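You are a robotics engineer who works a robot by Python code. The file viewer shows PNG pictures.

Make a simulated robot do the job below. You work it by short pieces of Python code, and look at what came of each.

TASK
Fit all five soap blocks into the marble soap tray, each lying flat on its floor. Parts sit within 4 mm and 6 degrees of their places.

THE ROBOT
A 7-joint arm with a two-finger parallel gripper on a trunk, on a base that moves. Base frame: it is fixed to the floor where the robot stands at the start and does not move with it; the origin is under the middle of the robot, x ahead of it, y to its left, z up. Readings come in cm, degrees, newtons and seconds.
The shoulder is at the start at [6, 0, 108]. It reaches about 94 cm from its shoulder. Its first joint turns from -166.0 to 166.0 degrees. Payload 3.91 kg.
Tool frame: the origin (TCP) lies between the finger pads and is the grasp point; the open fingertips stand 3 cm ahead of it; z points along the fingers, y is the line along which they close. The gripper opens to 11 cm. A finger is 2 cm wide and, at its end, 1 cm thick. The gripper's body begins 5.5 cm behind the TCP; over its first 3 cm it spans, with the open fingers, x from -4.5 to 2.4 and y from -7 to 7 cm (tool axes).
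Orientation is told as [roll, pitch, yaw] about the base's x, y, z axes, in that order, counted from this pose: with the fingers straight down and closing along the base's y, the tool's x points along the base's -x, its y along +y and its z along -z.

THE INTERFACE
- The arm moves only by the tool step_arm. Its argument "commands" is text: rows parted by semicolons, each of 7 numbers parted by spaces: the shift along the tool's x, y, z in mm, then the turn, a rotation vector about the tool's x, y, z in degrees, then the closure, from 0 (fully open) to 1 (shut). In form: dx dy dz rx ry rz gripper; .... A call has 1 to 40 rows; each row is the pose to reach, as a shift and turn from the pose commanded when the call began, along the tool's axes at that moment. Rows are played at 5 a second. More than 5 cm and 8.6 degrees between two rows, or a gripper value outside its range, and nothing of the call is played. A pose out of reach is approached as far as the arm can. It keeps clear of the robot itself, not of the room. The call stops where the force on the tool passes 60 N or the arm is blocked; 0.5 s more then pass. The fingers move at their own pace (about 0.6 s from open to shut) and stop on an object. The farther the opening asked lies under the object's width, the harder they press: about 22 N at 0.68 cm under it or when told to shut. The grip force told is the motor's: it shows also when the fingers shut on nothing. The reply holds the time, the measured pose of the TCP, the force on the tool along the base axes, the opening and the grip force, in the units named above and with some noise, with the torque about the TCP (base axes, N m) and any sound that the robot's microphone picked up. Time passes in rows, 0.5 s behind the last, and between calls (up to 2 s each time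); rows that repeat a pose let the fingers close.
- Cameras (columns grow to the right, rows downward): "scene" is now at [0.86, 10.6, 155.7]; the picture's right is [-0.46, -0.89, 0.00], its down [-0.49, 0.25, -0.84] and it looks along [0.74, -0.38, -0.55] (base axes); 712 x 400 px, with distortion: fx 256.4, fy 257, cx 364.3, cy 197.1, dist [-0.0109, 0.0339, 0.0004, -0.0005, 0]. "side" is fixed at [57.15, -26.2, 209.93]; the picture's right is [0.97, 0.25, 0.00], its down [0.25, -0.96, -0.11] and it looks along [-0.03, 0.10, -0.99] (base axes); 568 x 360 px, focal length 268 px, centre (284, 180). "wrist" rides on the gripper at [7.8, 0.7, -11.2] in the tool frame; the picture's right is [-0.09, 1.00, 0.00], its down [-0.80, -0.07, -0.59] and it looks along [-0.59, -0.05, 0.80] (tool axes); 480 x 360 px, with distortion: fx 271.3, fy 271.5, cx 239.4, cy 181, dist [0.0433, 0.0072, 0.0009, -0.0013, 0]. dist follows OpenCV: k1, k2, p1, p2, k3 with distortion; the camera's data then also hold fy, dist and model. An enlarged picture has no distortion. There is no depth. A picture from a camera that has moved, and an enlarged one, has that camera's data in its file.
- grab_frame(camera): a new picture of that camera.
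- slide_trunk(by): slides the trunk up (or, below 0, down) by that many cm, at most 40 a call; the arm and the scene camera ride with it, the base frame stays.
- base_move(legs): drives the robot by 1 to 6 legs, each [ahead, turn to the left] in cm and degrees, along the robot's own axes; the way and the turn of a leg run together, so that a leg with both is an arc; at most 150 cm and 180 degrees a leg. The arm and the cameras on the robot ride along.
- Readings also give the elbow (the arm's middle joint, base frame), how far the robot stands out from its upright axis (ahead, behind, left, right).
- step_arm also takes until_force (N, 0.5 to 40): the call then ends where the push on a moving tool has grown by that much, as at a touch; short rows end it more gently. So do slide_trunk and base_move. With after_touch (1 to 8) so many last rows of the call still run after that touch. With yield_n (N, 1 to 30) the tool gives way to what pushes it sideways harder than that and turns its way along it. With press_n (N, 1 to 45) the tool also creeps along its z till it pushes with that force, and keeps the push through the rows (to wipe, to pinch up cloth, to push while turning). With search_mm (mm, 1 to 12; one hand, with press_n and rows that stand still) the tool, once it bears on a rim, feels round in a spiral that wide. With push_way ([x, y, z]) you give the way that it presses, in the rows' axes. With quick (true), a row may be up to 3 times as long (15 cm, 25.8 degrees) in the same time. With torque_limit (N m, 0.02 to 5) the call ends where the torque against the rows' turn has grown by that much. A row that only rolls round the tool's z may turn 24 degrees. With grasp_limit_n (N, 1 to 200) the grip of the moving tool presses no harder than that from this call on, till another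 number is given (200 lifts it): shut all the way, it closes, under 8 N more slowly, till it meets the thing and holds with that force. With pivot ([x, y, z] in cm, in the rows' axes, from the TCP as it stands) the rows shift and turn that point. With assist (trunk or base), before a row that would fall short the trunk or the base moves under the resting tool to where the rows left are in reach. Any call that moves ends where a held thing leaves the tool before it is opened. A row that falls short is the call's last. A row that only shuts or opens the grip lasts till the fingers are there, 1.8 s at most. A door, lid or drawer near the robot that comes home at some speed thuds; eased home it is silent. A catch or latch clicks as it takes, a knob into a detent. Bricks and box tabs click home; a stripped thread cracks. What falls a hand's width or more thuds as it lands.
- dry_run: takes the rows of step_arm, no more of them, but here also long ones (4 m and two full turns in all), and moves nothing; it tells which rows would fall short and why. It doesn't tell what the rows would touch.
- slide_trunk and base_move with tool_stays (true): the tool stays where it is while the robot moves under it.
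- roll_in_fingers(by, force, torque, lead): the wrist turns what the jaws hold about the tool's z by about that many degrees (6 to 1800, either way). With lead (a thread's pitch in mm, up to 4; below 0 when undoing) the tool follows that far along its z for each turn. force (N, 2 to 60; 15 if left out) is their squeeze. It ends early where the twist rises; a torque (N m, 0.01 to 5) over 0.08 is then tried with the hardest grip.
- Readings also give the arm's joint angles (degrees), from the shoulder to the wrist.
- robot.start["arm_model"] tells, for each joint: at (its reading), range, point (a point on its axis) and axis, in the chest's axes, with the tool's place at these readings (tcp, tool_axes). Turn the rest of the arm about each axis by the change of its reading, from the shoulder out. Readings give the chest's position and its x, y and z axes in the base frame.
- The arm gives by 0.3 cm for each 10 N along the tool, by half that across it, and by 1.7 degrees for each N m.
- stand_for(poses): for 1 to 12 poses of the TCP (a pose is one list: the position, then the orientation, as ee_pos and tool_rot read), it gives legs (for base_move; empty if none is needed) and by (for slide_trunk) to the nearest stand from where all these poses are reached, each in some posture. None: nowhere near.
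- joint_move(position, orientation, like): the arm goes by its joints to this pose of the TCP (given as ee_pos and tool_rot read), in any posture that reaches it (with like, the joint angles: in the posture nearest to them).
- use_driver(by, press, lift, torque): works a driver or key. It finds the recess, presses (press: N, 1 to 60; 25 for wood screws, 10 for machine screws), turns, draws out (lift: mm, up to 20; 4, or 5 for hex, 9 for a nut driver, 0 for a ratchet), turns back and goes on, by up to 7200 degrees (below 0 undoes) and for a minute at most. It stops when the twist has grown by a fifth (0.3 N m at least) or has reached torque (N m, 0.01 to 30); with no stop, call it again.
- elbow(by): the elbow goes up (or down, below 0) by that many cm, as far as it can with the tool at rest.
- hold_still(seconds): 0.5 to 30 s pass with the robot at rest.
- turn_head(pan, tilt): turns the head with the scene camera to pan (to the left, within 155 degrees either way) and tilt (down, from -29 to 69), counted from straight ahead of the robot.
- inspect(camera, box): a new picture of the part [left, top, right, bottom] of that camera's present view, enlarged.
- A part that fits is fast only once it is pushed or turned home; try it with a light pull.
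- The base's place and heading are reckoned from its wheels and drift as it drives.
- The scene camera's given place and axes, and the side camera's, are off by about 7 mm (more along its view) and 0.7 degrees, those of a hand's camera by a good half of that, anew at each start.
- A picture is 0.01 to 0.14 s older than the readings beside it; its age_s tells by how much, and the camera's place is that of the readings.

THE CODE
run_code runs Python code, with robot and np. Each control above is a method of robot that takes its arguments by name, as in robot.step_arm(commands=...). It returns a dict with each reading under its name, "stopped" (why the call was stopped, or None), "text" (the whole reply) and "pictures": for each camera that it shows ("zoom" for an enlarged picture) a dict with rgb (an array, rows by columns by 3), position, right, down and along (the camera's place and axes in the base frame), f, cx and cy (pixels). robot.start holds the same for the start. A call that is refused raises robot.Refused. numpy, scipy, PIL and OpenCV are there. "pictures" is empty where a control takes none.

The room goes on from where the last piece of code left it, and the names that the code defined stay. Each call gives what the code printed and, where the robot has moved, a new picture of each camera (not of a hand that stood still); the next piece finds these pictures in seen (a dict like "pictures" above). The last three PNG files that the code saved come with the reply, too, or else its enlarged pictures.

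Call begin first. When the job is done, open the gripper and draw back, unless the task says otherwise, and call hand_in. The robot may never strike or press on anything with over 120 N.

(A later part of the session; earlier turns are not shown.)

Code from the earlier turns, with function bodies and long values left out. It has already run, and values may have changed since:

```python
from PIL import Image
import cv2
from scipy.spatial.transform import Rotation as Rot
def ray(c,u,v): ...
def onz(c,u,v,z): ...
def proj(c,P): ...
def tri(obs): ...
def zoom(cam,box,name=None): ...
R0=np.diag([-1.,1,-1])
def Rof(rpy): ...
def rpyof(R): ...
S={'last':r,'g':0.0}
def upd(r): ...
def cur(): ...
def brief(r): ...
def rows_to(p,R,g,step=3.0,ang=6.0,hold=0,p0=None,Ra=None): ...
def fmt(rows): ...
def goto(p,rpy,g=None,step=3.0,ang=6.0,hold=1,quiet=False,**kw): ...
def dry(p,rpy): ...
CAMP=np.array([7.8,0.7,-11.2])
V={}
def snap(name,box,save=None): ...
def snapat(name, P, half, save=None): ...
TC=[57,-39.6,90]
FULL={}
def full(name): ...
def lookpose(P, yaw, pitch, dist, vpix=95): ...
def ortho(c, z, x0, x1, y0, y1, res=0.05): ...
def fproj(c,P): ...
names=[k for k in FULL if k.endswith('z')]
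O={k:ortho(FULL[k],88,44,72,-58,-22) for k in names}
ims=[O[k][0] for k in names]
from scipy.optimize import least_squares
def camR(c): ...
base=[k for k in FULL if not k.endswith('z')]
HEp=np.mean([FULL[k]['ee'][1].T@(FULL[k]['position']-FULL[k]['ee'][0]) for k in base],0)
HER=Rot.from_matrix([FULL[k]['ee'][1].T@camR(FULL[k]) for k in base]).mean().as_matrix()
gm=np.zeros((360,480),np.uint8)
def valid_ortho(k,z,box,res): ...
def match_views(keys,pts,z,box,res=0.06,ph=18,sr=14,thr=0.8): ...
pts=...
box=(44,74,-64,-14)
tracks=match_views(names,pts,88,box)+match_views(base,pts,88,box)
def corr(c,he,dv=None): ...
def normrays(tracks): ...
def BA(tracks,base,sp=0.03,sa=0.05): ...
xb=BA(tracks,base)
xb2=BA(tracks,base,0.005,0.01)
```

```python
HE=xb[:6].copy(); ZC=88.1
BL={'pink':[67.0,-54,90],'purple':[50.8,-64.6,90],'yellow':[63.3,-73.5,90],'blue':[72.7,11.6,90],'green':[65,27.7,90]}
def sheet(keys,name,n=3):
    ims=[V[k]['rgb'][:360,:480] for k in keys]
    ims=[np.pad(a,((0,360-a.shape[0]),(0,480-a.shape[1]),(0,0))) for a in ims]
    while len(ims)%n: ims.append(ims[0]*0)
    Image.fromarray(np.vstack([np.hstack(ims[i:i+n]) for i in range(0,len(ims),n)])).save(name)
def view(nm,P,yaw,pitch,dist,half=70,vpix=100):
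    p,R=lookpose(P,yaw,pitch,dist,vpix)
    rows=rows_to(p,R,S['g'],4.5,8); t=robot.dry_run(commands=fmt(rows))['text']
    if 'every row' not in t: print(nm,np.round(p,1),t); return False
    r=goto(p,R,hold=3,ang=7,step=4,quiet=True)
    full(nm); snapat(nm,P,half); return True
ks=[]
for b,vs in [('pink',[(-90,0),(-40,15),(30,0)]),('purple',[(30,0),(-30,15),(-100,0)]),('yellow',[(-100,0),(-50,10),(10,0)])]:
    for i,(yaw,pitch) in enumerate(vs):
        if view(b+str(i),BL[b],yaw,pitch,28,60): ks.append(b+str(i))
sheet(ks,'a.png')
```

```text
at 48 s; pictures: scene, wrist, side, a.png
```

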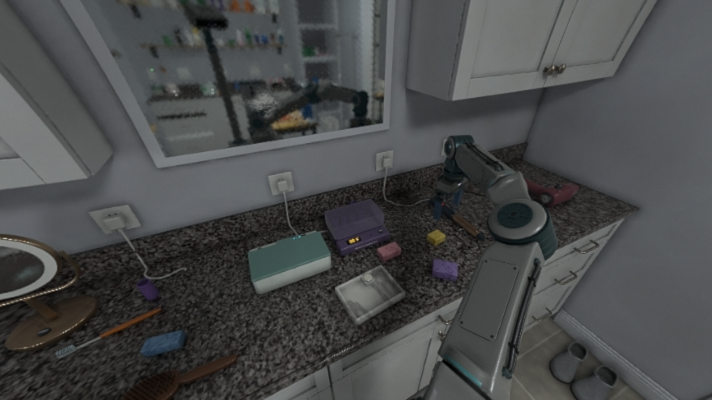

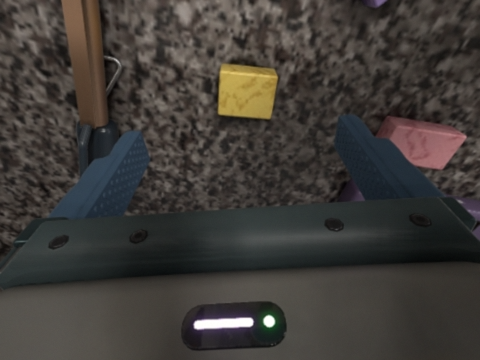

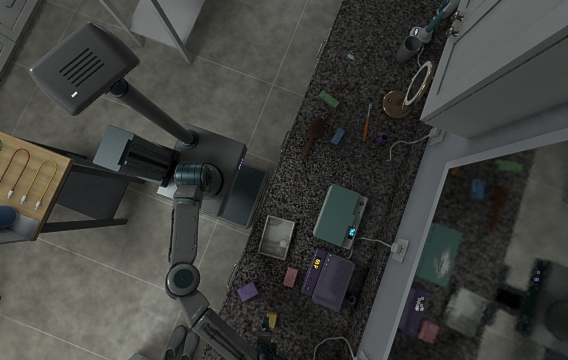

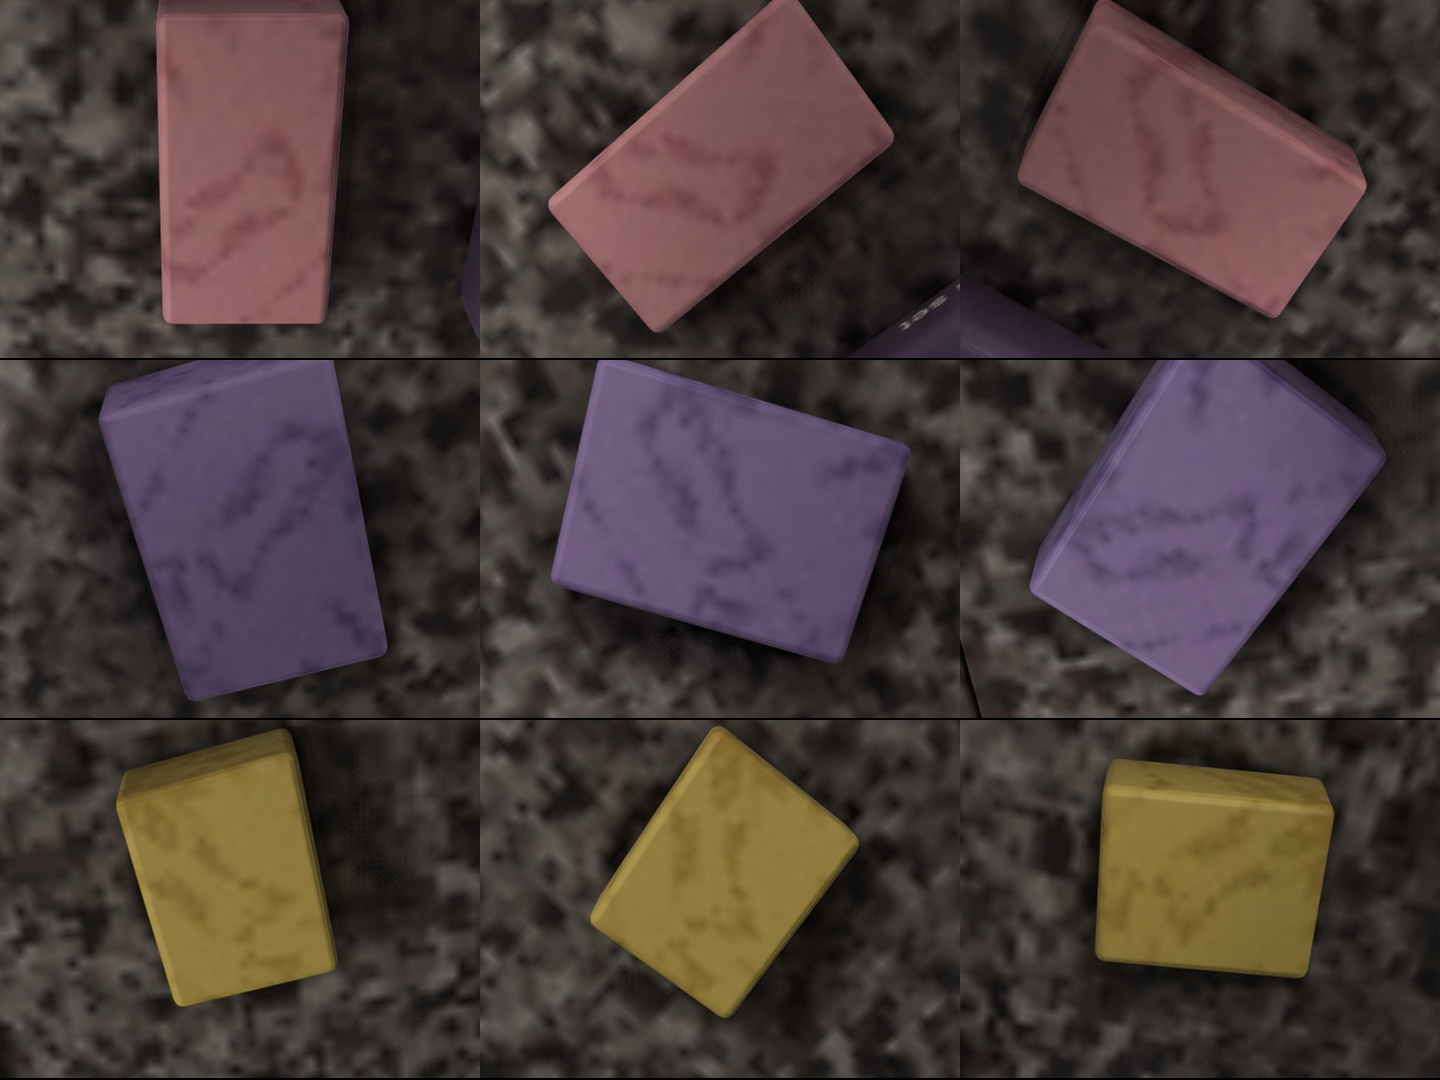

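```python
st=robot.start['pictures']
print('cab corner',tri([(st['scene'],232,132),(st['side'],421,119)]))
print('knob',tri([(st['scene'],114,124),(st['side'],453,32)]))
print('mirror',tri([(st['scene'],174,190),(st['side'],419,86)]))
print('cap',tri([(st['scene'],249,220),(st['side'],382,139)]))
print('rollers',tri([(st['scene'],393,191),(st['side'],331,256)]))
for k in ['pink0','yellow1']: print(V[k]['ee'][0])
print(S['last']['text'])
r=robot.turn_head(pan=10,tilt=35); upd(r)
z=zoom('side',[340,0,520,200],'a.png')
```

```text
cab corner (array([ 91.92796917,  11.60308047, 127.96055353]), [np.float64(0.6), np.float64(0.6)])
knob (array([ 93.63854105,  38.39782812, 133.48811615]), [np.float64(0.6), np.float64(0.4)])
mirror (array([ 96.4328976 ,  33.47915692, 109.6701112 ]), [np.float64(1.1), np.float64(0.8)])
cap (array([91.72671395, 14.4657177 , 93.20249582]), [np.float64(0.1), np.float64(0.1)])
rollers (array([ 79.55719253, -41.79593441,  97.3712373 ]), [np.float64(4.6), np.float64(4.8)])
[ 66.38 -52.23 104.99]
[ 63.42 -74.46 105.05]
clock: 48.2
ee_pos: [61.87, -74.24, 105.24]
tool_rot: [-0.3, 0.2, 9.9]
wrist_force: [-0.1, 0.0, 0.2]
mean force: [0.16, 0.11, 0.05]
torque: [0.0, 0.0, -0.05]
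finger_gap: 11.01
gripper_force: 0.1
joint angles: [-109.1, -63.3, -110.7, 55.2, -57.1, 89.9, -36.4]
elbow: [32.33, -55.39, 123.74]
joints allow a turn about the tool's z of: [220.0, -140.0]
trunk travel left (down, up): [-52.5, 8.5]
robot x, y, heading: [14.35, -22.19, -5.8]
stands out: [57.3, 25.7, 25.8, 54.0]
chest position: [14.65, -22.25, 107.86]
chest axes: [[0.9947, -0.1029, 0.0], [0.1029, 0.9947, 0.0002], [0.0, -0.0002, 1.0]]
head pan, tilt: [-27.3, 33.3]
at 50 s; pictures: scene, wrist, side, a.png
```

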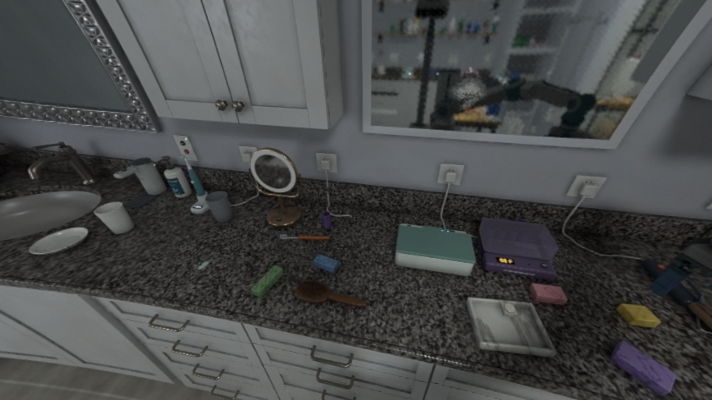

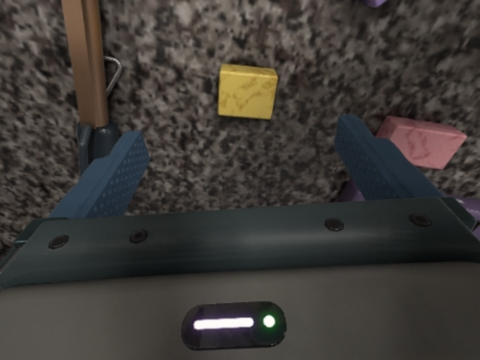

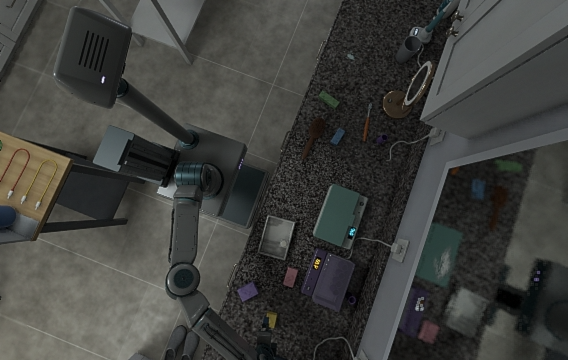

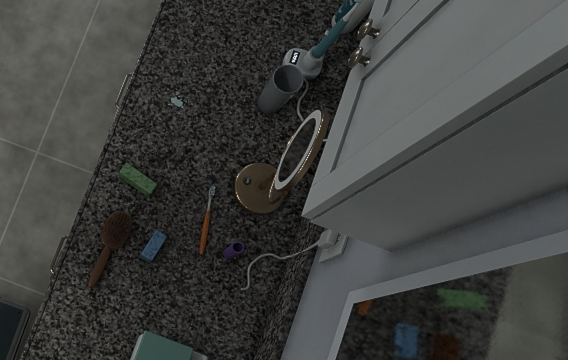

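```python
ks=[]
for nm,P,yaw,pitch,dist,half in [('yellow3',BL['yellow'],-40,-20,30,60),('purple3',BL['purple'],-70,-20,31,65),('pink3',BL['pink'],-30,-20,31,65),('tv7',TC,-20,-20,33,110)]:
    if view(nm,P,yaw,pitch,dist,half): ks.append(nm)
goto([60,-15,110],[0,0,10],step=4,quiet=True)
for b,vs in [('blue',[(0,-20,31),(0,0,28),(50,10,28),(100,0,29)]),('green',[(100,0,29),(60,10,30),(10,0,32),(40,-20,33)])]:
    for i,(yaw,pitch,d) in enumerate(vs):
        if view(b+str(i),BL[b],yaw,pitch,d,75): ks.append(b+str(i))
sheet(ks,'a.png',4)
```

```text
blue0 [ 64.   11.2 105.9] would fall short: row 5, 6 (row 5: joint 1 at its end (1 is at the shoulder); short by 3.1 cm and 2.0 degrees; another posture of the arm reaches the last pose; with assist the robot looks for a place from which the rows are in reach)
blue1 [ 71.   11.2 105.1] would fall short: row 5, 6, 7 (row 5: joint 1 at its end (1 is at the shoulder); short by 3.1 cm and 1.0 degrees; another posture of the arm reaches the last pose; with assist the robot looks for a place from which the rows are in reach)
blue2 [ 73.6  12.1 105.2] would fall short: row 4, 5, 6, 7 (row 4: joint 1 at its end (1 is at the shoulder); short by 1.8 cm and 3.0 degrees; another posture of the arm reaches the last pose; with assist the robot looks for a place from which the rows are in reach)
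blue3 [ 73.5   9.7 106.1] would fall short: row 8, 9, 10, 11, 12 (row 8: joint 1 at its end (1 is at the shoulder); short by 1.5 cm and 5.0 degrees; another posture of the arm reaches the last pose; with assist the robot looks for a place from which the rows are in reach)
green0 [ 65.8  25.8 106.1] would fall short: row 6, 7, 8, 9, 10, 11, 12 (row 6: joint 1 at its end (1 is at the shoulder); short by 2.9 cm and 6.0 degrees; another posture of the arm reaches the last pose; with assist the robot looks for a place from which the rows are in reach)
green1 [ 65.6  28.  107.2] would fall short: row 4, 5, 6, 7, 8, 9, 10 (row 4: joint 1 at its end (1 is at the shoulder); short by 1.0 cm and 1.0 degrees; the last pose is in reach with the trunk moved by 5.0 cm; with assist the robot looks for a place from which the rows are in reach)
green2 [ 62.   26.8 108.9] would fall short: row 5, 6, 7, 8, 9, 10 (row 5: joint 1 at its end (1 is at the shoulder); short by 2.8 cm and 0.0 degrees; another posture of the arm reaches the last pose; with assist the robot looks for a place from which the rows are in reach)
green3 [ 57.6  21.  107.5] would fall short: row 6, 7, 8, 9 (row 6: joint 1 at its end (1 is at the shoulder); short by 2.0 cm and 2.0 degrees; another posture of the arm reaches the last pose; with assist the robot looks for a place from which the rows are in reach)
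at 60 s; pictures: scene, wrist, side, a.png
```

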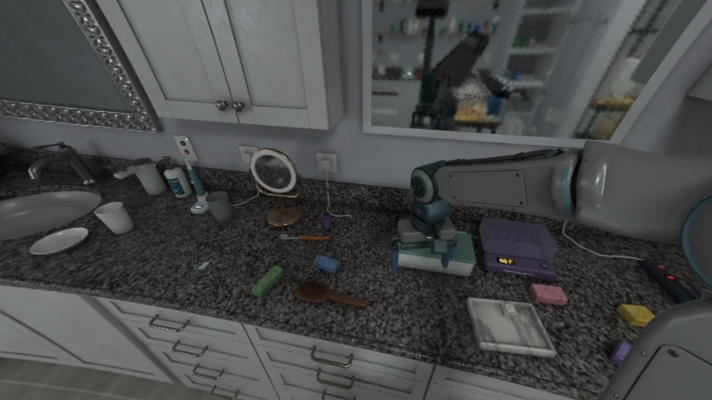

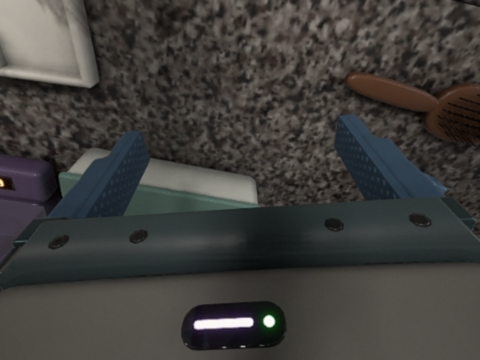

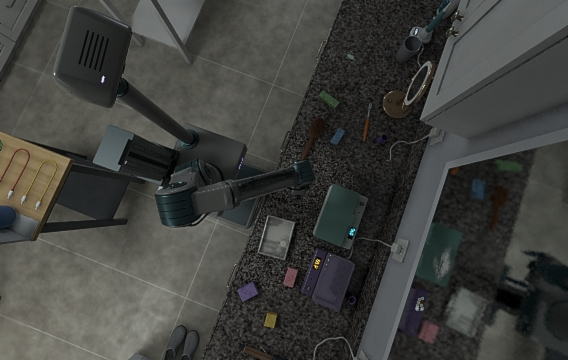

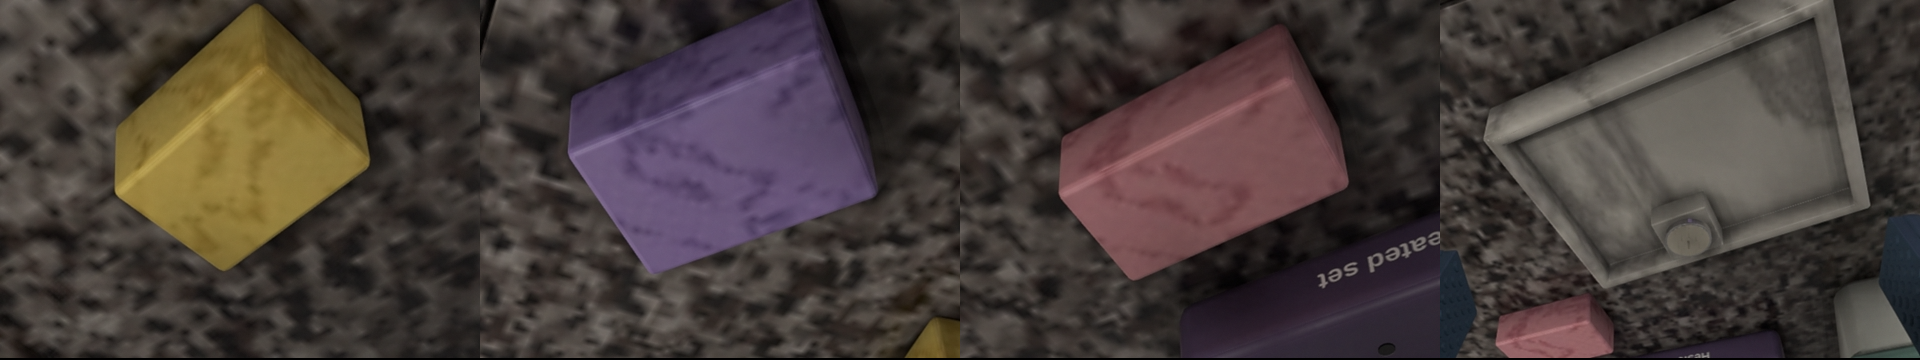

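```python
print(S['last']['text'])
AM=robot.start['arm_model']
def fk(q,r=None):
    r=r or S['last']
    T=np.eye(4); pts=[]
    for i in range(7):
        a=np.array(AM['axis'][i]);a=a/np.linalg.norm(a);p=np.array(AM['point'][i])
        pts.append((T@np.r_[p,1])[:3])
        R=Rot.from_rotvec(a*np.radians(q[i]-AM['at'][i])).as_matrix()
        M=np.eye(4);M[:3,:3]=R;M[:3,3]=p-R@p; T=T@M
    C=np.array(r['chest axes']).T; 
    # chest axes printed as matrix rows
    hd=np.radians(r['robot x, y, heading'][2]); C=Rot.from_euler('z',hd).as_matrix(); cp=np.array(r['chest position'])
    tcp=(T@np.r_[AM['tcp'],1])[:3]; Rt=T[:3,:3]@np.array(AM['tool_axes']).T
    return cp+C@tcp, C@Rt, [cp+C@p for p in pts]
q=S['last']['joint angles']; p,R,pts=fk(q); print(p,rpyof(R),pts[3])
def ik(p,R,q0,w=0.01):
    def f(q):
        pp,RR,_=fk(q); return np.r_[pp-p,Rot.from_matrix(RR@R.T).as_rotvec(degrees=True)*0.3,w*(q-q0)*np.array([.3,.3,1,.3,.3,.3,.1])]
    s=least_squares(f,np.array(q0,float)); return s.x
qn=ik(np.array([60,-15,112.]),Rof([0,0,10]),np.array([0,20,10,100,0,60,0.])); print(np.round(qn,1),fk(qn)[0],fk(qn)[2][3])
for t in np.linspace(0,1,7):
    pp,RR,pts=fk(np.array(q)*(1-t)+qn*t); print(np.round(pp,1),np.round(rpyof(RR)),np.round(pts[3],1))
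```

```text
clock: 59.6
ee_pos: [60.01, -15.03, 109.7]
tool_rot: [0.0, 0.2, 10.1]
wrist_force: [0.4, -0.6, 0.4]
torque: [0.03, 0.01, 0.01]
finger_gap: 11.01
gripper_force: 0.0
joint angles: [-132.9, -19.5, -104.0, 114.9, -21.5, 62.2, 22.6]
elbow: [31.92, -31.33, 143.52]
joints allow a turn about the tool's z of: [160.0, -240.0]
trunk travel left (down, up): [-52.5, 8.5]
robot x, y, heading: [14.35, -22.19, -5.8]
stands out: [49.9, 25.7, 25.8, 25.8]
chest position: [14.79, -21.92, 107.99]
chest axes: [[0.9947, -0.1028, 0.0002], [0.1028, 0.9947, 0.0], [-0.0002, 0.0001, 1.0]]
head pan, tilt: [10.1, 34.9]
[ 59.88511329 -14.69919529 109.65993489] [-0.07446894  0.22780736 10.17296691] [ 31.84924228 -31.11437395 143.51720996]
[ -6.7   5.3  10.6 112.6  -1.1  62.2   2. ] [ 60.00037627 -15.00001916 112.00001707] [ 27.97433699 -21.71703548 145.48931093]
[ 59.9 -14.7 109.7] [-0.  0. 10.] [ 31.8 -31.1 143.5]
[ 59.4 -15.6 114.4] [ 0. -6.  9.] [ 27.1 -30.8 144.7]
[ 58.8 -15.7 117.4] [-1. -9.  9.] [ 23.7 -28.7 145.6]
[ 58.5 -15.3 118.2] [ -4. -10.  10.] [ 22.3 -25.6 146. ]
[ 58.8 -14.9 117. ] [-5. -8. 10.] [ 23.  -22.9 146.1]
[ 59.4 -14.7 114.6] [-4. -4. 10.] [ 25.2 -21.4 145.9]
[ 60. -15. 112.] [ 0.  0. 10.] [ 28.  -21.7 145.5]
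at 60 s; pictures: none, as the robot has not moved
```

```python
r=upd(robot.joint_move(position=[60,-15,112],orientation=[0,0,10],like=[float(x) for x in qn])); brief(r); print(r['joint angles'],r['elbow'])
ks=[]
for b,vs in [('blue',[(0,-20,31),(0,0,28),(50,10,28),(100,0,29)]),('green',[(100,0,29),(60,10,30),(10,0,32),(40,-20,33)])]:
    for i,(yaw,pitch,d) in enumerate(vs):
        if view(b+str(i),BL[b],yaw,pitch,d,75): ks.append(b+str(i)); print(S['last']['joint angles'],S['last']['elbow'])
sheet(ks,'a.png',4)
```

```text
pos [60.05, -15.0, 112.02] rot [-0.1, 0.2, 9.9] F [0.0, 0.7, 0.4] T [0.0, 0.01, 0.01] gap 11.01 gf 0.0 stop None 
[-8.3, 5.5, 9.2, 112.4, -1.1, 62.3, 2.3] [28.05, -21.74, 145.61]
[-39.8, 23.3, 11.7, 101.0, -26.8, 44.3, 61.3] [35.68, -11.89, 141.3]
[-29.7, 39.8, 17.4, 73.0, -11.9, 69.2, 41.5] [44.91, -10.79, 134.73]
[-29.5, 51.8, 24.9, 52.8, -20.8, 88.5, -6.0] [49.39, -8.34, 128.8]
[-16.4, 45.4, 38.8, 69.0, -27.6, 74.5, -52.2] [49.15, -15.22, 132.62]
[-37.3, 52.4, 36.8, 54.2, -28.8, 80.9, -39.2] [46.77, -4.06, 128.92]
green1 [ 65.6  28.  107.2] would fall short: row 6 (row 6: the arm is stretched; short by 0.3 cm and 3.0 degrees; the last pose is in reach with the trunk moved by 5.0 cm; with assist the robot looks for a place from which the rows are in reach)
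[-45.8, 46.4, 21.8, 55.3, -15.6, 80.8, 47.7] [42.68, -2.54, 131.73]
[-36.9, 25.2, 26.6, 97.7, -23.7, 42.0, 28.9] [36.45, -11.19, 141.15]
at 80 s; pictures: scene, wrist, side, a.png
```

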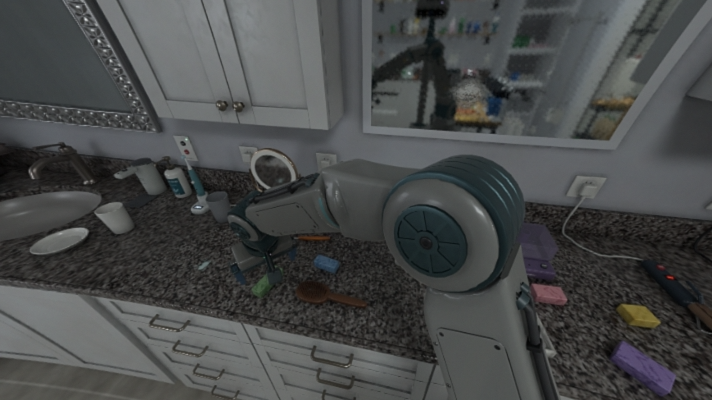

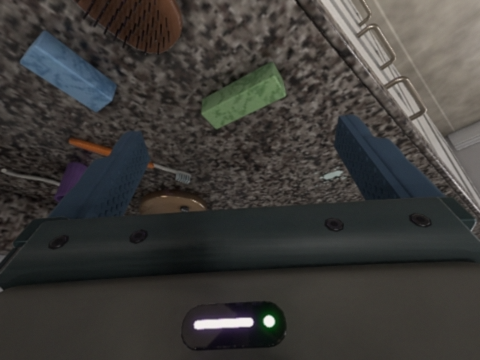

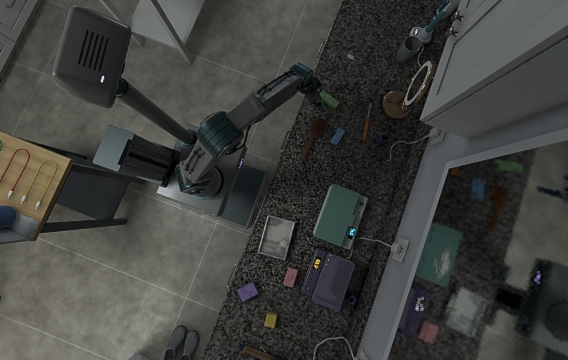

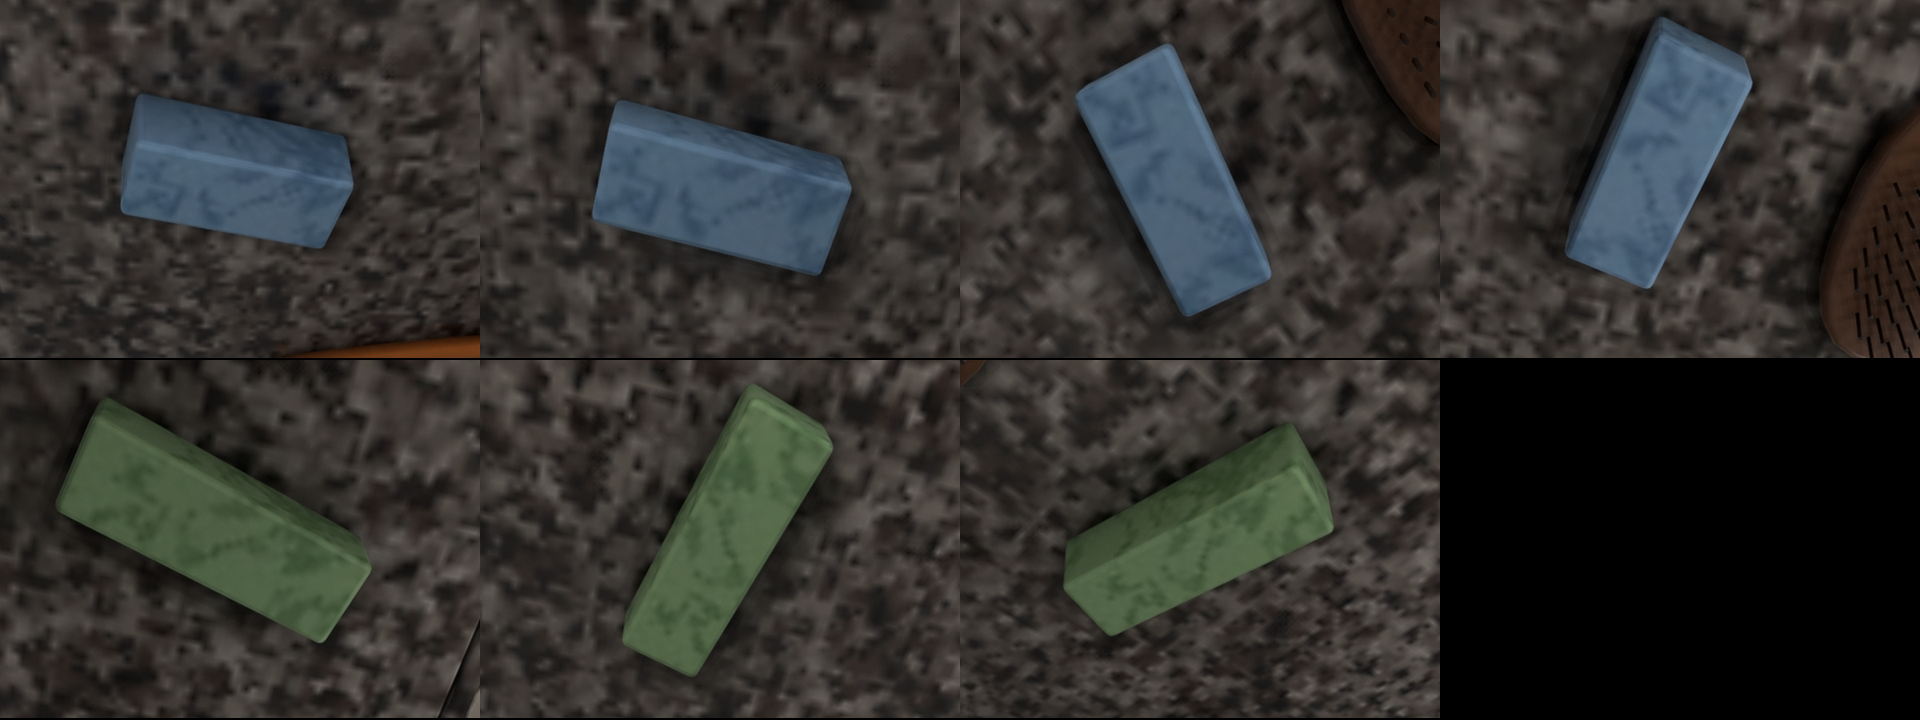

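```python
HUE={'pink':(177,12),'purple':(131,12),'yellow':(24,9),'blue':(106,10),'green':(50,14)}
def seg(c,b,P=None):
    rgb=cv2.GaussianBlur(c['rgb'],(0,0),0.8)
    lab=cv2.cvtColor(rgb.astype(np.float32)/255,cv2.COLOR_RGB2LAB)
    hsv=cv2.cvtColor(rgb,cv2.COLOR_RGB2HSV)
    h0,dh=HUE[b]; d=np.abs((hsv[...,0].astype(int)-h0+90)%180-90)
    ch=np.hypot(lab[...,1],lab[...,2])
    m0=(d<dh)&(ch>12)&(hsv[...,2]>50)
    ref=np.median(lab[m0][:,1:],0); s=(lab[...,1:]@ref)/(ref@ref)
    m=((s>0.5)&(d<dh+6)).astype(np.uint8)
    m=cv2.morphologyEx(m,cv2.MORPH_OPEN,np.ones((3,3),np.uint8))
    n,lb,stt,cen=cv2.connectedComponentsWithStats(m)
    if P is not None:
        u,v=fproj(c,P)[0]; i=lb[int(np.clip(v,0,m.shape[0]-1)),int(np.clip(u,0,m.shape[1]-1))]
        if i==0: i=1+np.argmax(stt[1:,4])
    else: i=1+np.argmax(stt[1:,4])
    m=(lb==i).astype(np.uint8)
    cs,_=cv2.findContours(m,cv2.RETR_EXTERNAL,cv2.CHAIN_APPROX_NONE); ct=max(cs,key=len)[:,0].astype(float)
    H,W=m.shape; ok=(ct[:,0]>2)&(ct[:,0]<W-3)&(ct[:,1]>2)&(ct[:,1]<H-3)
    return ct[ok][::3],m
def boxpts(x,y,yaw,L,W,H,z0,r=0.0):
    c,s=np.cos(np.radians(yaw)),np.sin(np.radians(yaw))
    return np.array([[x+c*a*(L/2-r)-s*b*(W/2-r),y+s*a*(L/2-r)+c*b*(W/2-r),z0+(r if h==0 else H-r)] for h in (0,1) for a,b in [(-1,-1),(1,-1),(1,1),(-1,1)]])
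def sildist(c,P,ct,r):
    uv=fproj(c,P); dep=(P-c['position'])@c['along']
    idx=cv2.convexHull(uv.astype(np.float32),returnPoints=False)[:,0]
    A=uv[idx];B=np.roll(A,-1,0); da=dep[idx];db=np.roll(da,-1)
    E=B-A; t=np.clip(np.einsum('nkj,kj->nk',ct[:,None]-A[None],E)/np.maximum((E*E).sum(1),1e-9),0,1)
    Q=A[None]+t[...,None]*E[None]; D=np.linalg.norm(ct[:,None]-Q,axis=2); k=D.argmin(1); n=np.arange(len(ct))
    cr=E[None,:,0]*(ct[:,None,1]-A[None,:,1])-E[None,:,1]*(ct[:,None,0]-A[None,:,0])
    inside=(cr>0).all(1)|(cr<0).all(1)
    d=D[n,k]*np.where(inside,-1,1)+0.5; de=da[k]*(1-t[n,k])+db[k]*t[n,k]
    return d*de/c['f']-r
def fitblock(b,keys,x0,he=None,z0=None,fix=None,r=0.2,sp=0.05):
    he=HE if he is None else he; z0=ZC if z0 is None else z0
    cs=[corr(V[k],he) for k in keys]; cts=[seg(c,b,[x0[0],x0[1],z0+2.5])[0] for c in cs]
    def f(x):
        out=[]
        pr=list(x[:6]) if fix is None else list(x[:3])+list(fix)
        for i,(c,ct) in enumerate(zip(cs,cts)):
            d=x[6+3*i:9+3*i]; P=boxpts(*pr,z0,r)+d
            out.append(sildist(c,P,ct,r)/0.03/np.sqrt(len(ct)/20)); out.append(d/sp)
        if fix is not None: out.append(x[3:6]-fix)
        return np.concatenate(out)
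    s=least_squares(f,np.r_[x0,np.zeros(3*len(keys))],loss='soft_l1')
    print(b,np.round(s.x[:6],2),'cost',round(s.cost,1),'offs',np.round(s.x[6:],2))
    return s.x[:6]
B={}
init={'pink':[67,-54,90,6.5,3.7,2.8],'purple':[50.8,-64.6,40,6.5,5,2.8],'yellow':[63.3,-73.5,95,5,3.7,2.8],'blue':[72.7,11.6,70,7,2.8,2.8],'green':[65,27.7,-22,9.5,2.8,2.8]}
for he,z0 in [(xb2[:6],xb2[6]),(xb[:6],xb[6])]:
  for b in init:
    B[b]=fitblock(b,[k for k in V if k.startswith(b)],init[b],he,z0)
```

```text
pink [ 67.26 -54.14  85.4    7.72   4.36   2.82] cost 16.1 offs [-0.1  -0.18  0.03 -0.08  0.01  0.04  0.06  0.1   0.    0.14 -0.    0.  ]
purple [ 50.83 -64.4   40.47   7.59   5.44   2.85] cost 50.1 offs [ 0.01  0.15  0.23 -0.11  0.1   0.13 -0.01 -0.13  0.01  0.14 -0.1  -0.11]
yellow [ 63.24 -73.39  90.18   5.46   4.33   2.84] cost 12.7 offs [-0.1  -0.07  0.01  0.08  0.   -0.   -0.07  0.14  0.    0.09 -0.01  0.03]
blue [73.57 11.64 71.06  7.65  3.12  2.86] cost 48.2 offs [-0.01 -0.13 -0.02  0.04 -0.01  0.24  0.03  0.01  0.19 -0.21  0.12 -0.11]
green [ 65.68  27.99 -22.92   9.89   3.19   2.83] cost 10.7 offs [-0.04 -0.    0.02 -0.   -0.09 -0.02  0.06  0.09  0.12]
pink [ 67.25 -54.12  85.08   7.6    4.29   2.78] cost 14.2 offs [-0.08 -0.18  0.02 -0.06  0.    0.04  0.05  0.09 -0.    0.12  0.    0.01]
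purple [ 50.83 -64.38  40.15   7.48   5.35   2.81] cost 46.8 offs [-0.01  0.13  0.2  -0.1   0.08  0.11  0.   -0.14  0.    0.13 -0.08 -0.09]
yellow [ 63.23 -73.37  89.87   5.37   4.26   2.8 ] cost 12.0 offs [-0.08 -0.08  0.01  0.09 -0.01 -0.   -0.07  0.13  0.    0.07  0.    0.03]
blue [73.54 11.65 70.73  7.54  3.07  2.83] cost 46.0 offs [-0.02 -0.13 -0.03  0.06 -0.01  0.21  0.04  0.01  0.16 -0.2   0.09 -0.12]
green [ 65.65  27.97 -23.25   9.74   3.14   2.8 ] cost 9.6 offs [-0.04 -0.    0.01  0.   -0.07 -0.02  0.04  0.08  0.13]
at 80 s; pictures: none, as the robot has not moved
```

```python
def around(b,R=11):
    x,y,yaw,L,W,H=B[b]; out=[]
    for px in np.arange(x-R,x+R,1.7):
        for py in np.arange(y-R,y+R,1.7):
            ok=px>47.3+(py+40)*0.1+1.5
            for bb in B:
                x2,y2,yw,L2,W2,_=B[bb]; c,s=np.cos(np.radians(yw)),np.sin(np.radians(yw))
                a=(px-x2)*c+(py-y2)*s; d=-(px-x2)*s+(py-y2)*c
                if abs(a)<L2/2+2.5 and abs(d)<W2/2+2.5: ok=False
            if 48.8<px<66 and -51<py<-28.8: ok=False
            if px>70 and -66<py<-5: ok=False
            if py<-82: ok=False
            if b in('blue','green') and px<67 and 0<py<21: ok=False
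            if px>79: ok=False
            if ok: out.append((px,py))
    return out
alltr=list(match_views(names+['tv7z'],pts,88.1,box))
for b in B:
    keys=[k for k in FULL if k.startswith(b) and k.endswith('z')]
    x,y=B[b][:2]
    t=match_views(keys,around(b),88.1,(x-14,x+14,y-14,y+14),sr=16); print(b,len(t)); alltr+=t
allbase=[k for k in FULL if not k.endswith('z')]
xa=BA(alltr,allbase,0.04,0.08); print(allbase)
```

```text
Traceback (most recent call last):
  File "code17", line 18, in <module>
    alltr=list(match_views(names+['tv7z'],pts,88.1,box))
               ~~~~~~~~~~~^^^^^^^^^^^^^^^^^^^^^^^^^^^^^
  File "code10", line 22, in match_views
    for (x,y) in pts:
        ^^^^^
ValueError: too many values to unpack (expected 2)
at 80 s; pictures: none, as the robot has not moved
```

```python
tpts=[(x,y) for x in np.arange(48.5,70,1.5) for y in np.arange(-60,-18,1.5) if not (48.8<x<66 and -51<y<-28.8) and x>47.3+(y+40)*0.1+1.5 and not (x>62 and y<-48)]
alltr=list(match_views(names+['tv7z'],tpts,88.1,box))
for b in B:
    keys=[k for k in FULL if k.startswith(b) and k.endswith('z')]
    x,y=B[b][:2]
    t=match_views(keys,around(b),88.1,(x-14,x+14,y-14,y+14),sr=16); print(b,len(t)); alltr+=t
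allbase=[k for k in FULL if not k.endswith('z')]
xa=BA(alltr,allbase,0.04,0.08); print(allbase)
```

```text
pink 45
purple 54
yellow 74
blue 53
green 80
he [-0.158  0.275  0.054 -0.259  0.577 -0.134] z 88.094 sd [0.035 0.087 0.23  0.031 0.087 0.092 0.057] rms cm 0.005241298461529622 med 0.002186935190380268
[[ 0.031  0.018 -0.044  0.032 -0.08  -0.003]
 [ 0.011  0.016 -0.013 -0.006 -0.011  0.022]
 [-0.051  0.003  0.078  0.032  0.054  0.083]
 [-0.025  0.021  0.006  0.021  0.034  0.037]
 [ 0.012 -0.015  0.017  0.01  -0.067 -0.129]
 [ 0.019  0.015  0.051  0.048 -0.06  -0.022]
 [-0.018 -0.043 -0.061 -0.015  0.018 -0.069]
 [-0.017  0.005  0.183  0.015  0.033  0.048]
 [ 0.014  0.054 -0.037  0.122 -0.078 -0.074]
 [ 0.026  0.008  0.026 -0.016 -0.062 -0.004]
 [-0.038 -0.006  0.008 -0.003  0.05   0.001]
 [ 0.014 -0.004 -0.038 -0.034 -0.01  -0.064]
 [ 0.054 -0.009  0.06  -0.018 -0.243  0.004]
 [-0.016  0.01  -0.105  0.066  0.011 -0.043]
 [ 0.01   0.023 -0.009  0.006 -0.052 -0.013]
 [-0.068  0.009  0.046  0.027  0.041  0.007]
 [ 0.033 -0.022  0.001 -0.063 -0.079  0.044]
 [-0.    -0.009 -0.038  0.052  0.016 -0.091]
 [-0.045  0.003  0.033 -0.024  0.119  0.034]
 [-0.008 -0.064 -0.019  0.035  0.114  0.032]
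 [ 0.025 -0.042 -0.022 -0.026  0.029 -0.028]
 [ 0.021  0.111  0.067  0.011 -0.041  0.038]
 [-0.032 -0.013 -0.085  0.017  0.034 -0.048]
 [-0.023 -0.005 -0.034 -0.007  0.061 -0.01 ]
 [ 0.035 -0.023  0.031  0.005 -0.066  0.06 ]
 [-0.016 -0.027  0.012  0.052 -0.018 -0.   ]
 [ 0.017  0.018  0.028  0.047 -0.036  0.035]
 [-0.001  0.006 -0.139 -0.116 -0.025 -0.003]]
['t2', 'tv0', 'tv1', 'tv2', 'tv3', 'tv4', 'tv5', 'tv6', 'pink0', 'pink1', 'pink2', 'purple0', 'purple1', 'purple2', 'yellow0', 'yellow1', 'yellow2', 'yellow3', 'purple3', 'pink3', 'tv7', 'blue0', 'blue1', 'blue2', 'blue3', 'green0', 'green2', 'green3']
at 80 s; pictures: none, as the robot has not moved
```

```python
HE=xa[:6].copy(); ZC=xa[6]
DV={k:xa[7+6*i:13+6*i] for i,k in enumerate(allbase)}
def CC(k): return corr(V[k],HE,DV.get(k))
def fitblock(b,keys,x0,z0=None,fix=None,r=0.2,sp=0.01):
    z0=ZC if z0 is None else z0
    cs=[CC(k) for k in keys]; cts=[seg(c,b,[x0[0],x0[1],z0+2.5])[0] for c in cs]
    def f(x):
        out=[]
        pr=list(x[:6]) if fix is None else list(x[:3])+list(fix)
        for i,(c,ct) in enumerate(zip(cs,cts)):
            d=x[6+3*i:9+3*i]; P=boxpts(*pr,z0,r)+d
            out.append(sildist(c,P,ct,r)/0.03/np.sqrt(len(ct)/20)); out.append(d/sp)
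        if fix is not None: out.append(x[3:6]-fix)
        return np.concatenate(out)
    s=least_squares(f,np.r_[x0,np.zeros(3*len(keys))],loss='soft_l1')
    print(b,np.round(s.x[:6],3),'cost',round(s.cost,1),'offs',np.round(np.abs(s.x[6:]).max(),2))
    return s.x[:6]
for rr in (0.15,0.25,0.2):
  for b in init: B[b]=fitblock(b,[k for k in V if k.startswith(b)],B[b],r=rr)
# candle wick, rim
tv=['t2','tv0','tv1','tv2','tv3','tv4','tv5','tv6','tv7']
ims=[ortho(CC(k),90.3,50,65,-50,-30,0.04)[0] for k in tv]
Image.fromarray(np.vstack([np.hstack(ims[i:i+3]) for i in (0,3,6)])).save('a.png')
```

```text
pink [ 67.197 -54.104  85.192   7.563   4.258   2.756] cost 19.7 offs 0.03
purple [ 50.839 -64.343  40.273   7.451   5.335   2.778] cost 72.1 offs 0.04
yellow [ 63.184 -73.337  89.986   5.334   4.227   2.774] cost 15.4 offs 0.02
blue [73.52  11.613 70.894  7.511  3.045  2.816] cost 52.2 offs 0.08
green [ 65.646  27.933 -23.08    9.698   3.111   2.765] cost 9.1 offs 0.01
pink [ 67.19  -54.098  85.195   7.583   4.278   2.838] cost 9.9 offs 0.01
purple [ 50.831 -64.331  40.273   7.469   5.352   2.868] cost 63.3 offs 0.03
yellow [ 63.176 -73.328  89.987   5.362   4.253   2.849] cost 7.4 offs 0.02
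blue [73.506 11.614 70.89   7.534  3.072  2.897] cost 47.2 offs 0.07
green [ 65.635  27.925 -23.088   9.729   3.147   2.832] cost 5.4 offs 0.01
pink [ 67.193 -54.101  85.193   7.572   4.267   2.799] cost 14.0 offs 0.01
purple [ 50.834 -64.337  40.273   7.459   5.343   2.826] cost 67.0 offs 0.03
yellow [ 63.18  -73.332  89.986   5.347   4.24    2.812] cost 10.3 offs 0.02
blue [73.513 11.614 70.891  7.522  3.058  2.858] cost 48.7 offs 0.07
green [ 65.64   27.929 -23.085   9.713   3.129   2.799] cost 6.8 offs 0.01
at 80 s; pictures: a.png
```

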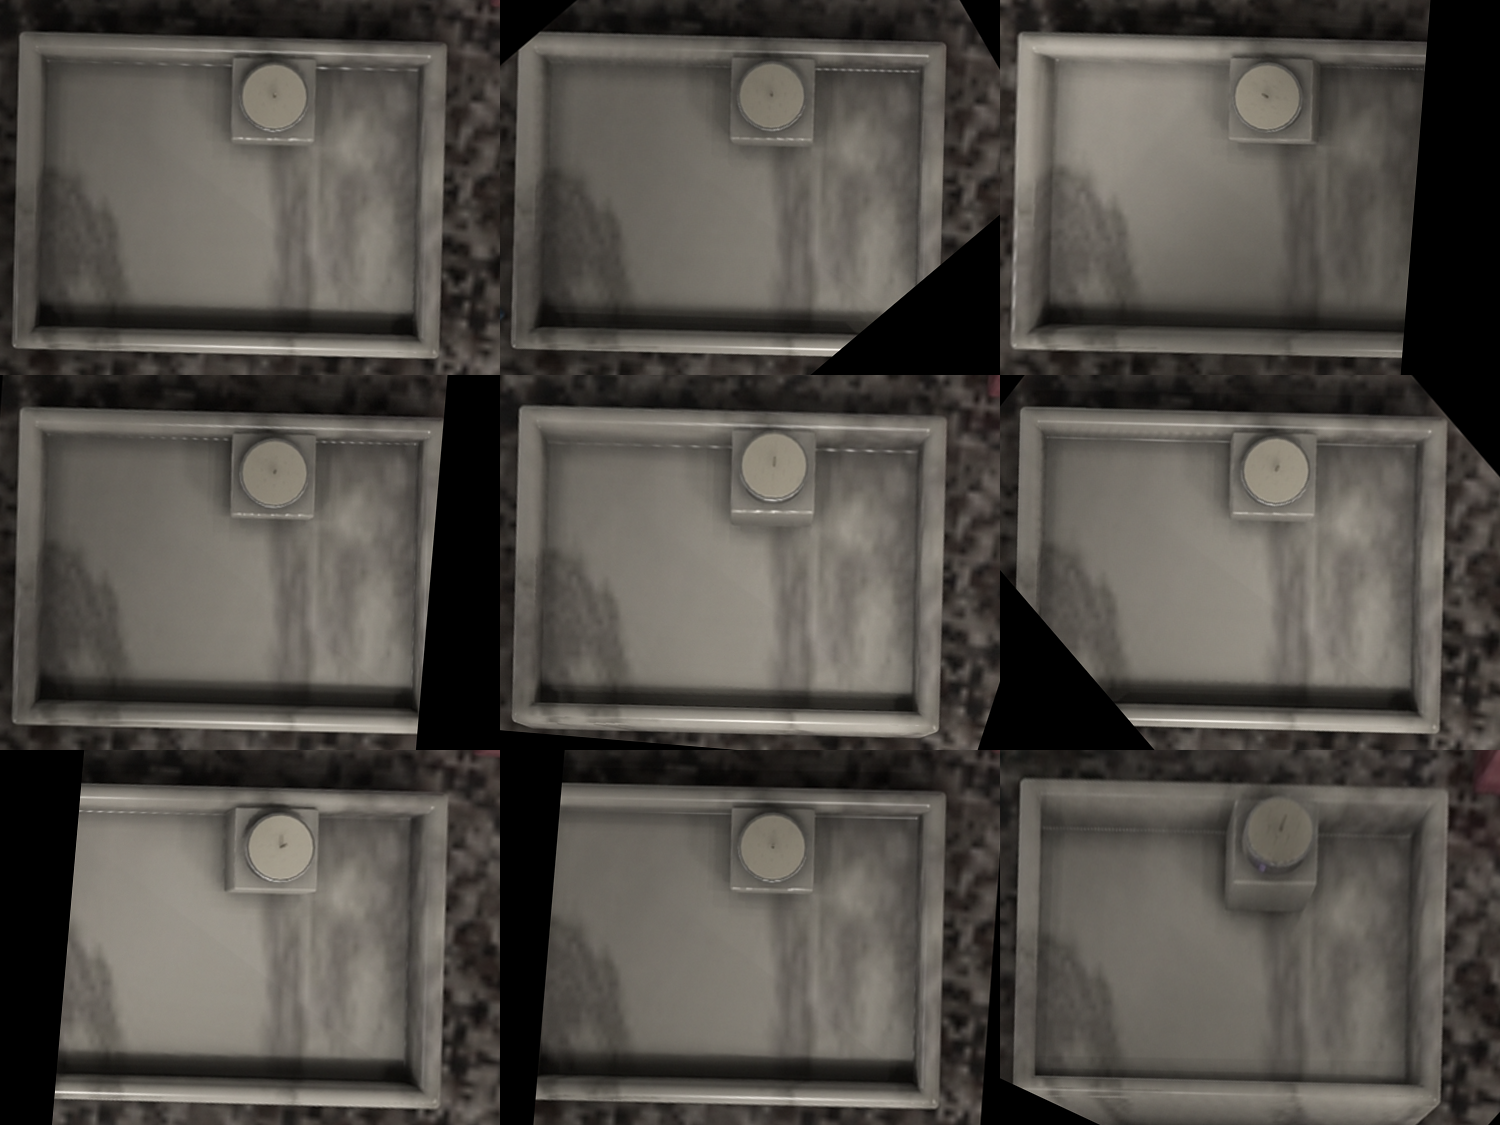

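```python
TILES={}
def tiles(nm,x0=100,x1=400,y0=0,y1=210,w=100):
    h=w*3//4; out=[]
    for v in np.linspace(y0,y1-h,int(np.ceil((y1-y0)/(h*0.95)))):
        for u in np.linspace(x0,x1-w,int(np.ceil((x1-x0)/(w*0.95)))):
            out.append(zoom('wrist',[u,v,u+w,v+h]))
    TILES[nm]=out
def orthoT(nm,z,fr,a0,a1,b0,b1,res=0.02,dv=None):
    # frame fr=(x,y,yaw); rows: a decreasing (far at top); cols: b decreasing
    As=np.arange(a1,a0,-res); Bs=np.arange(b1,b0,-res); A,Bb=np.meshgrid(As,Bs,indexing='ij')
    c,s=np.cos(np.radians(fr[2])),np.sin(np.radians(fr[2]))
    P=np.stack([fr[0]+c*A.ravel()-s*Bb.ravel(),fr[1]+s*A.ravel()+c*Bb.ravel(),np.full(A.size,z)],1)
    acc=np.zeros(A.shape+(3,)); wt=np.zeros(A.shape)
    for t in (TILES[nm] if nm in TILES else [V[nm]]):
        cc=corr(t,HE,DV.get(nm) if dv is None else dv); uv=fproj(cc,P).reshape(A.shape+(2,)).astype(np.float32); H,W=t['rgb'].shape[:2]
        w=np.clip(np.minimum(np.minimum(uv[...,0],W-1-uv[...,0]),np.minimum(uv[...,1],H-1-uv[...,1])),0,30)
        acc+=cv2.remap(t['rgb'],uv[...,0],uv[...,1],cv2.INTER_LINEAR)*w[...,None]; wt+=w
    return (acc/np.maximum(wt,1e-6)[...,None]).astype(np.uint8)
goto([58,-20,110],[0,0,30],step=4,quiet=True)
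for nm,yaw,pitch,d in [('u0',89,-20,32),('u1',-1,-20,28),('u2',-1,20,28),('u3',-91,-20,32),('u4',-91,20,32)]:
    if view(nm,TC,yaw,pitch,d,115,vpix=100): tiles(nm,120,380,0,200); print(nm,S['last']['ee_pos'],S['last']['joint angles'])
```

```text
u0 [57.48, -49.39, 106.54] [39.5, 22.8, 3.7, 99.9, 14.3, 71.3, -137.3]
u1 [50.25, -39.77, 103.67] [31.8, -3.3, 0.5, 140.9, 25.9, 28.3, -57.7]
u2 [60.49, -40.08, 104.68] [19.2, 24.5, 5.7, 100.8, -8.7, 74.3, -14.4]
u3 [56.83, -30.16, 106.81] [-5.7, 4.8, -0.5, 125.1, -25.5, 53.3, 106.1]
u4 [56.52, -43.22, 108.67] [22.0, 15.4, -11.6, 107.7, 19.8, 71.2, 42.8]
at 96 s; pictures: scene, wrist, side, 283_zoom.png, 284_zoom.png, 285_zoom.png
```

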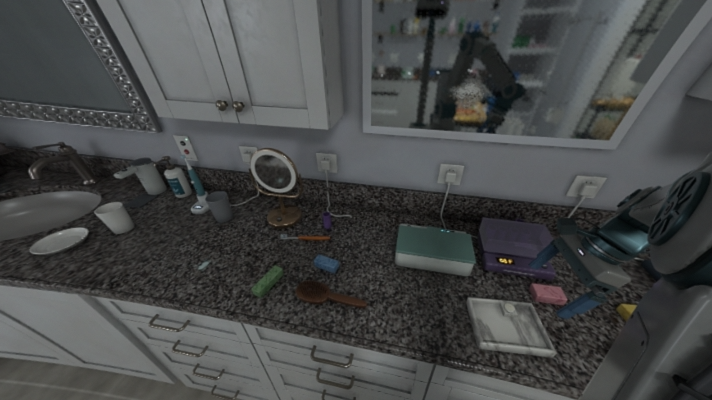

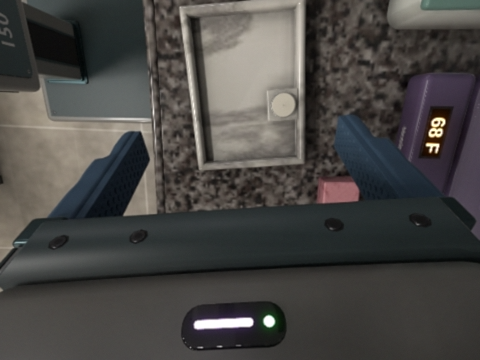

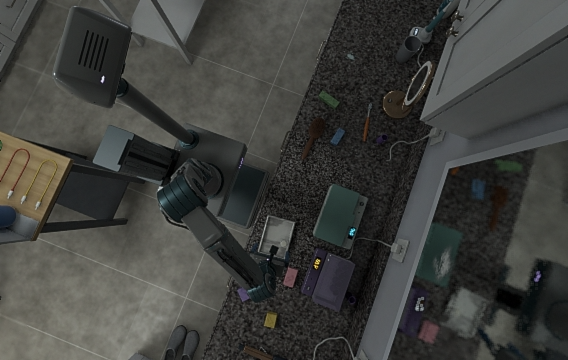

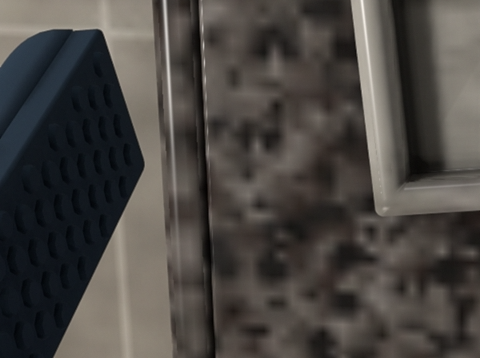

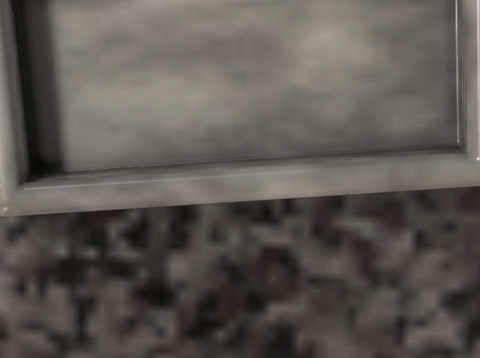

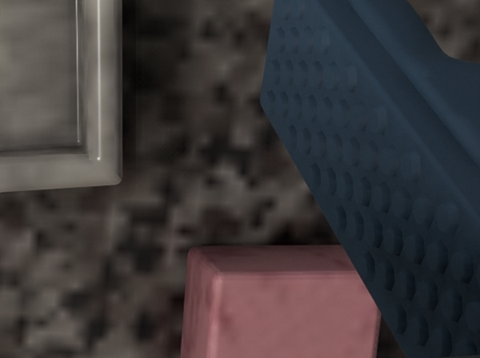

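```python
us=['u0','u1','u2','u3','u4']
t=match_views(['t2z']+[u+'z' for u in us]+['tv0z','tv2z','tv4z'],tpts,88.1,box,sr=12,thr=0.75); print(len(t))
alltr2=alltr+t
allbase=[k for k in FULL if not k.endswith('z')]
import io,contextlib
buf=io.StringIO()
with contextlib.redirect_stdout(buf): xa=BA(alltr2,allbase,0.04,0.08)
print(buf.getvalue().split('\n')[0]); 
HE=xa[:6].copy(); ZC=xa[6]
DV={k:xa[7+6*i:13+6*i] for i,k in enumerate(allbase)}
for u in us: print(u,np.round(DV[u],3))
FR=[57.15,-39.2,-1.3]
def grid(im,a0,a1,b0,b1,res,As=(),Bs=()):
    im=im.copy()
    for a in As:
        i=int(round((a1-a)/res)); 
        for j in range(0,im.shape[1],24): im[i,j:j+5]=(255,0,0)
    for b in Bs:
        j=int(round((b1-b)/res))
        for i in range(0,im.shape[0],24): im[i:i+5,j]=(255,0,0)
    return im
ext=(-7,7,-9.5,9.5)
ims=[orthoT(u,88.7,FR,*ext,0.025) for u in ['u0','u1','u2','u3']]
Image.fromarray(np.vstack([np.hstack(ims[:2]),np.hstack(ims[2:])])).save('a.png')
ims=[orthoT(u,90.3,FR,*ext,0.025) for u in ['u0','u1','u2','u3']]
Image.fromarray(np.vstack([np.hstack(ims[:2]),np.hstack(ims[2:])])).save('b.png')
```

```text
54
he [-0.179  0.257  0.107 -0.259  0.612 -0.154] z 88.083 sd [0.032 0.077 0.204 0.029 0.079 0.083 0.05 ] rms cm 0.005211431742078349 med 0.0021988420908769513
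u0 [ 0.03  -0.006 -0.026  0.003 -0.01   0.036]
u1 [-0.016 -0.011  0.023 -0.05  -0.005  0.023]
u2 [-0.082  0.013 -0.012  0.052  0.158 -0.025]
u3 [-0.009 -0.009  0.014 -0.057  0.016 -0.026]
u4 [-0.031 -0.013  0.045 -0.028  0.069 -0.045]
at 96 s; pictures: a.png, b.png
```

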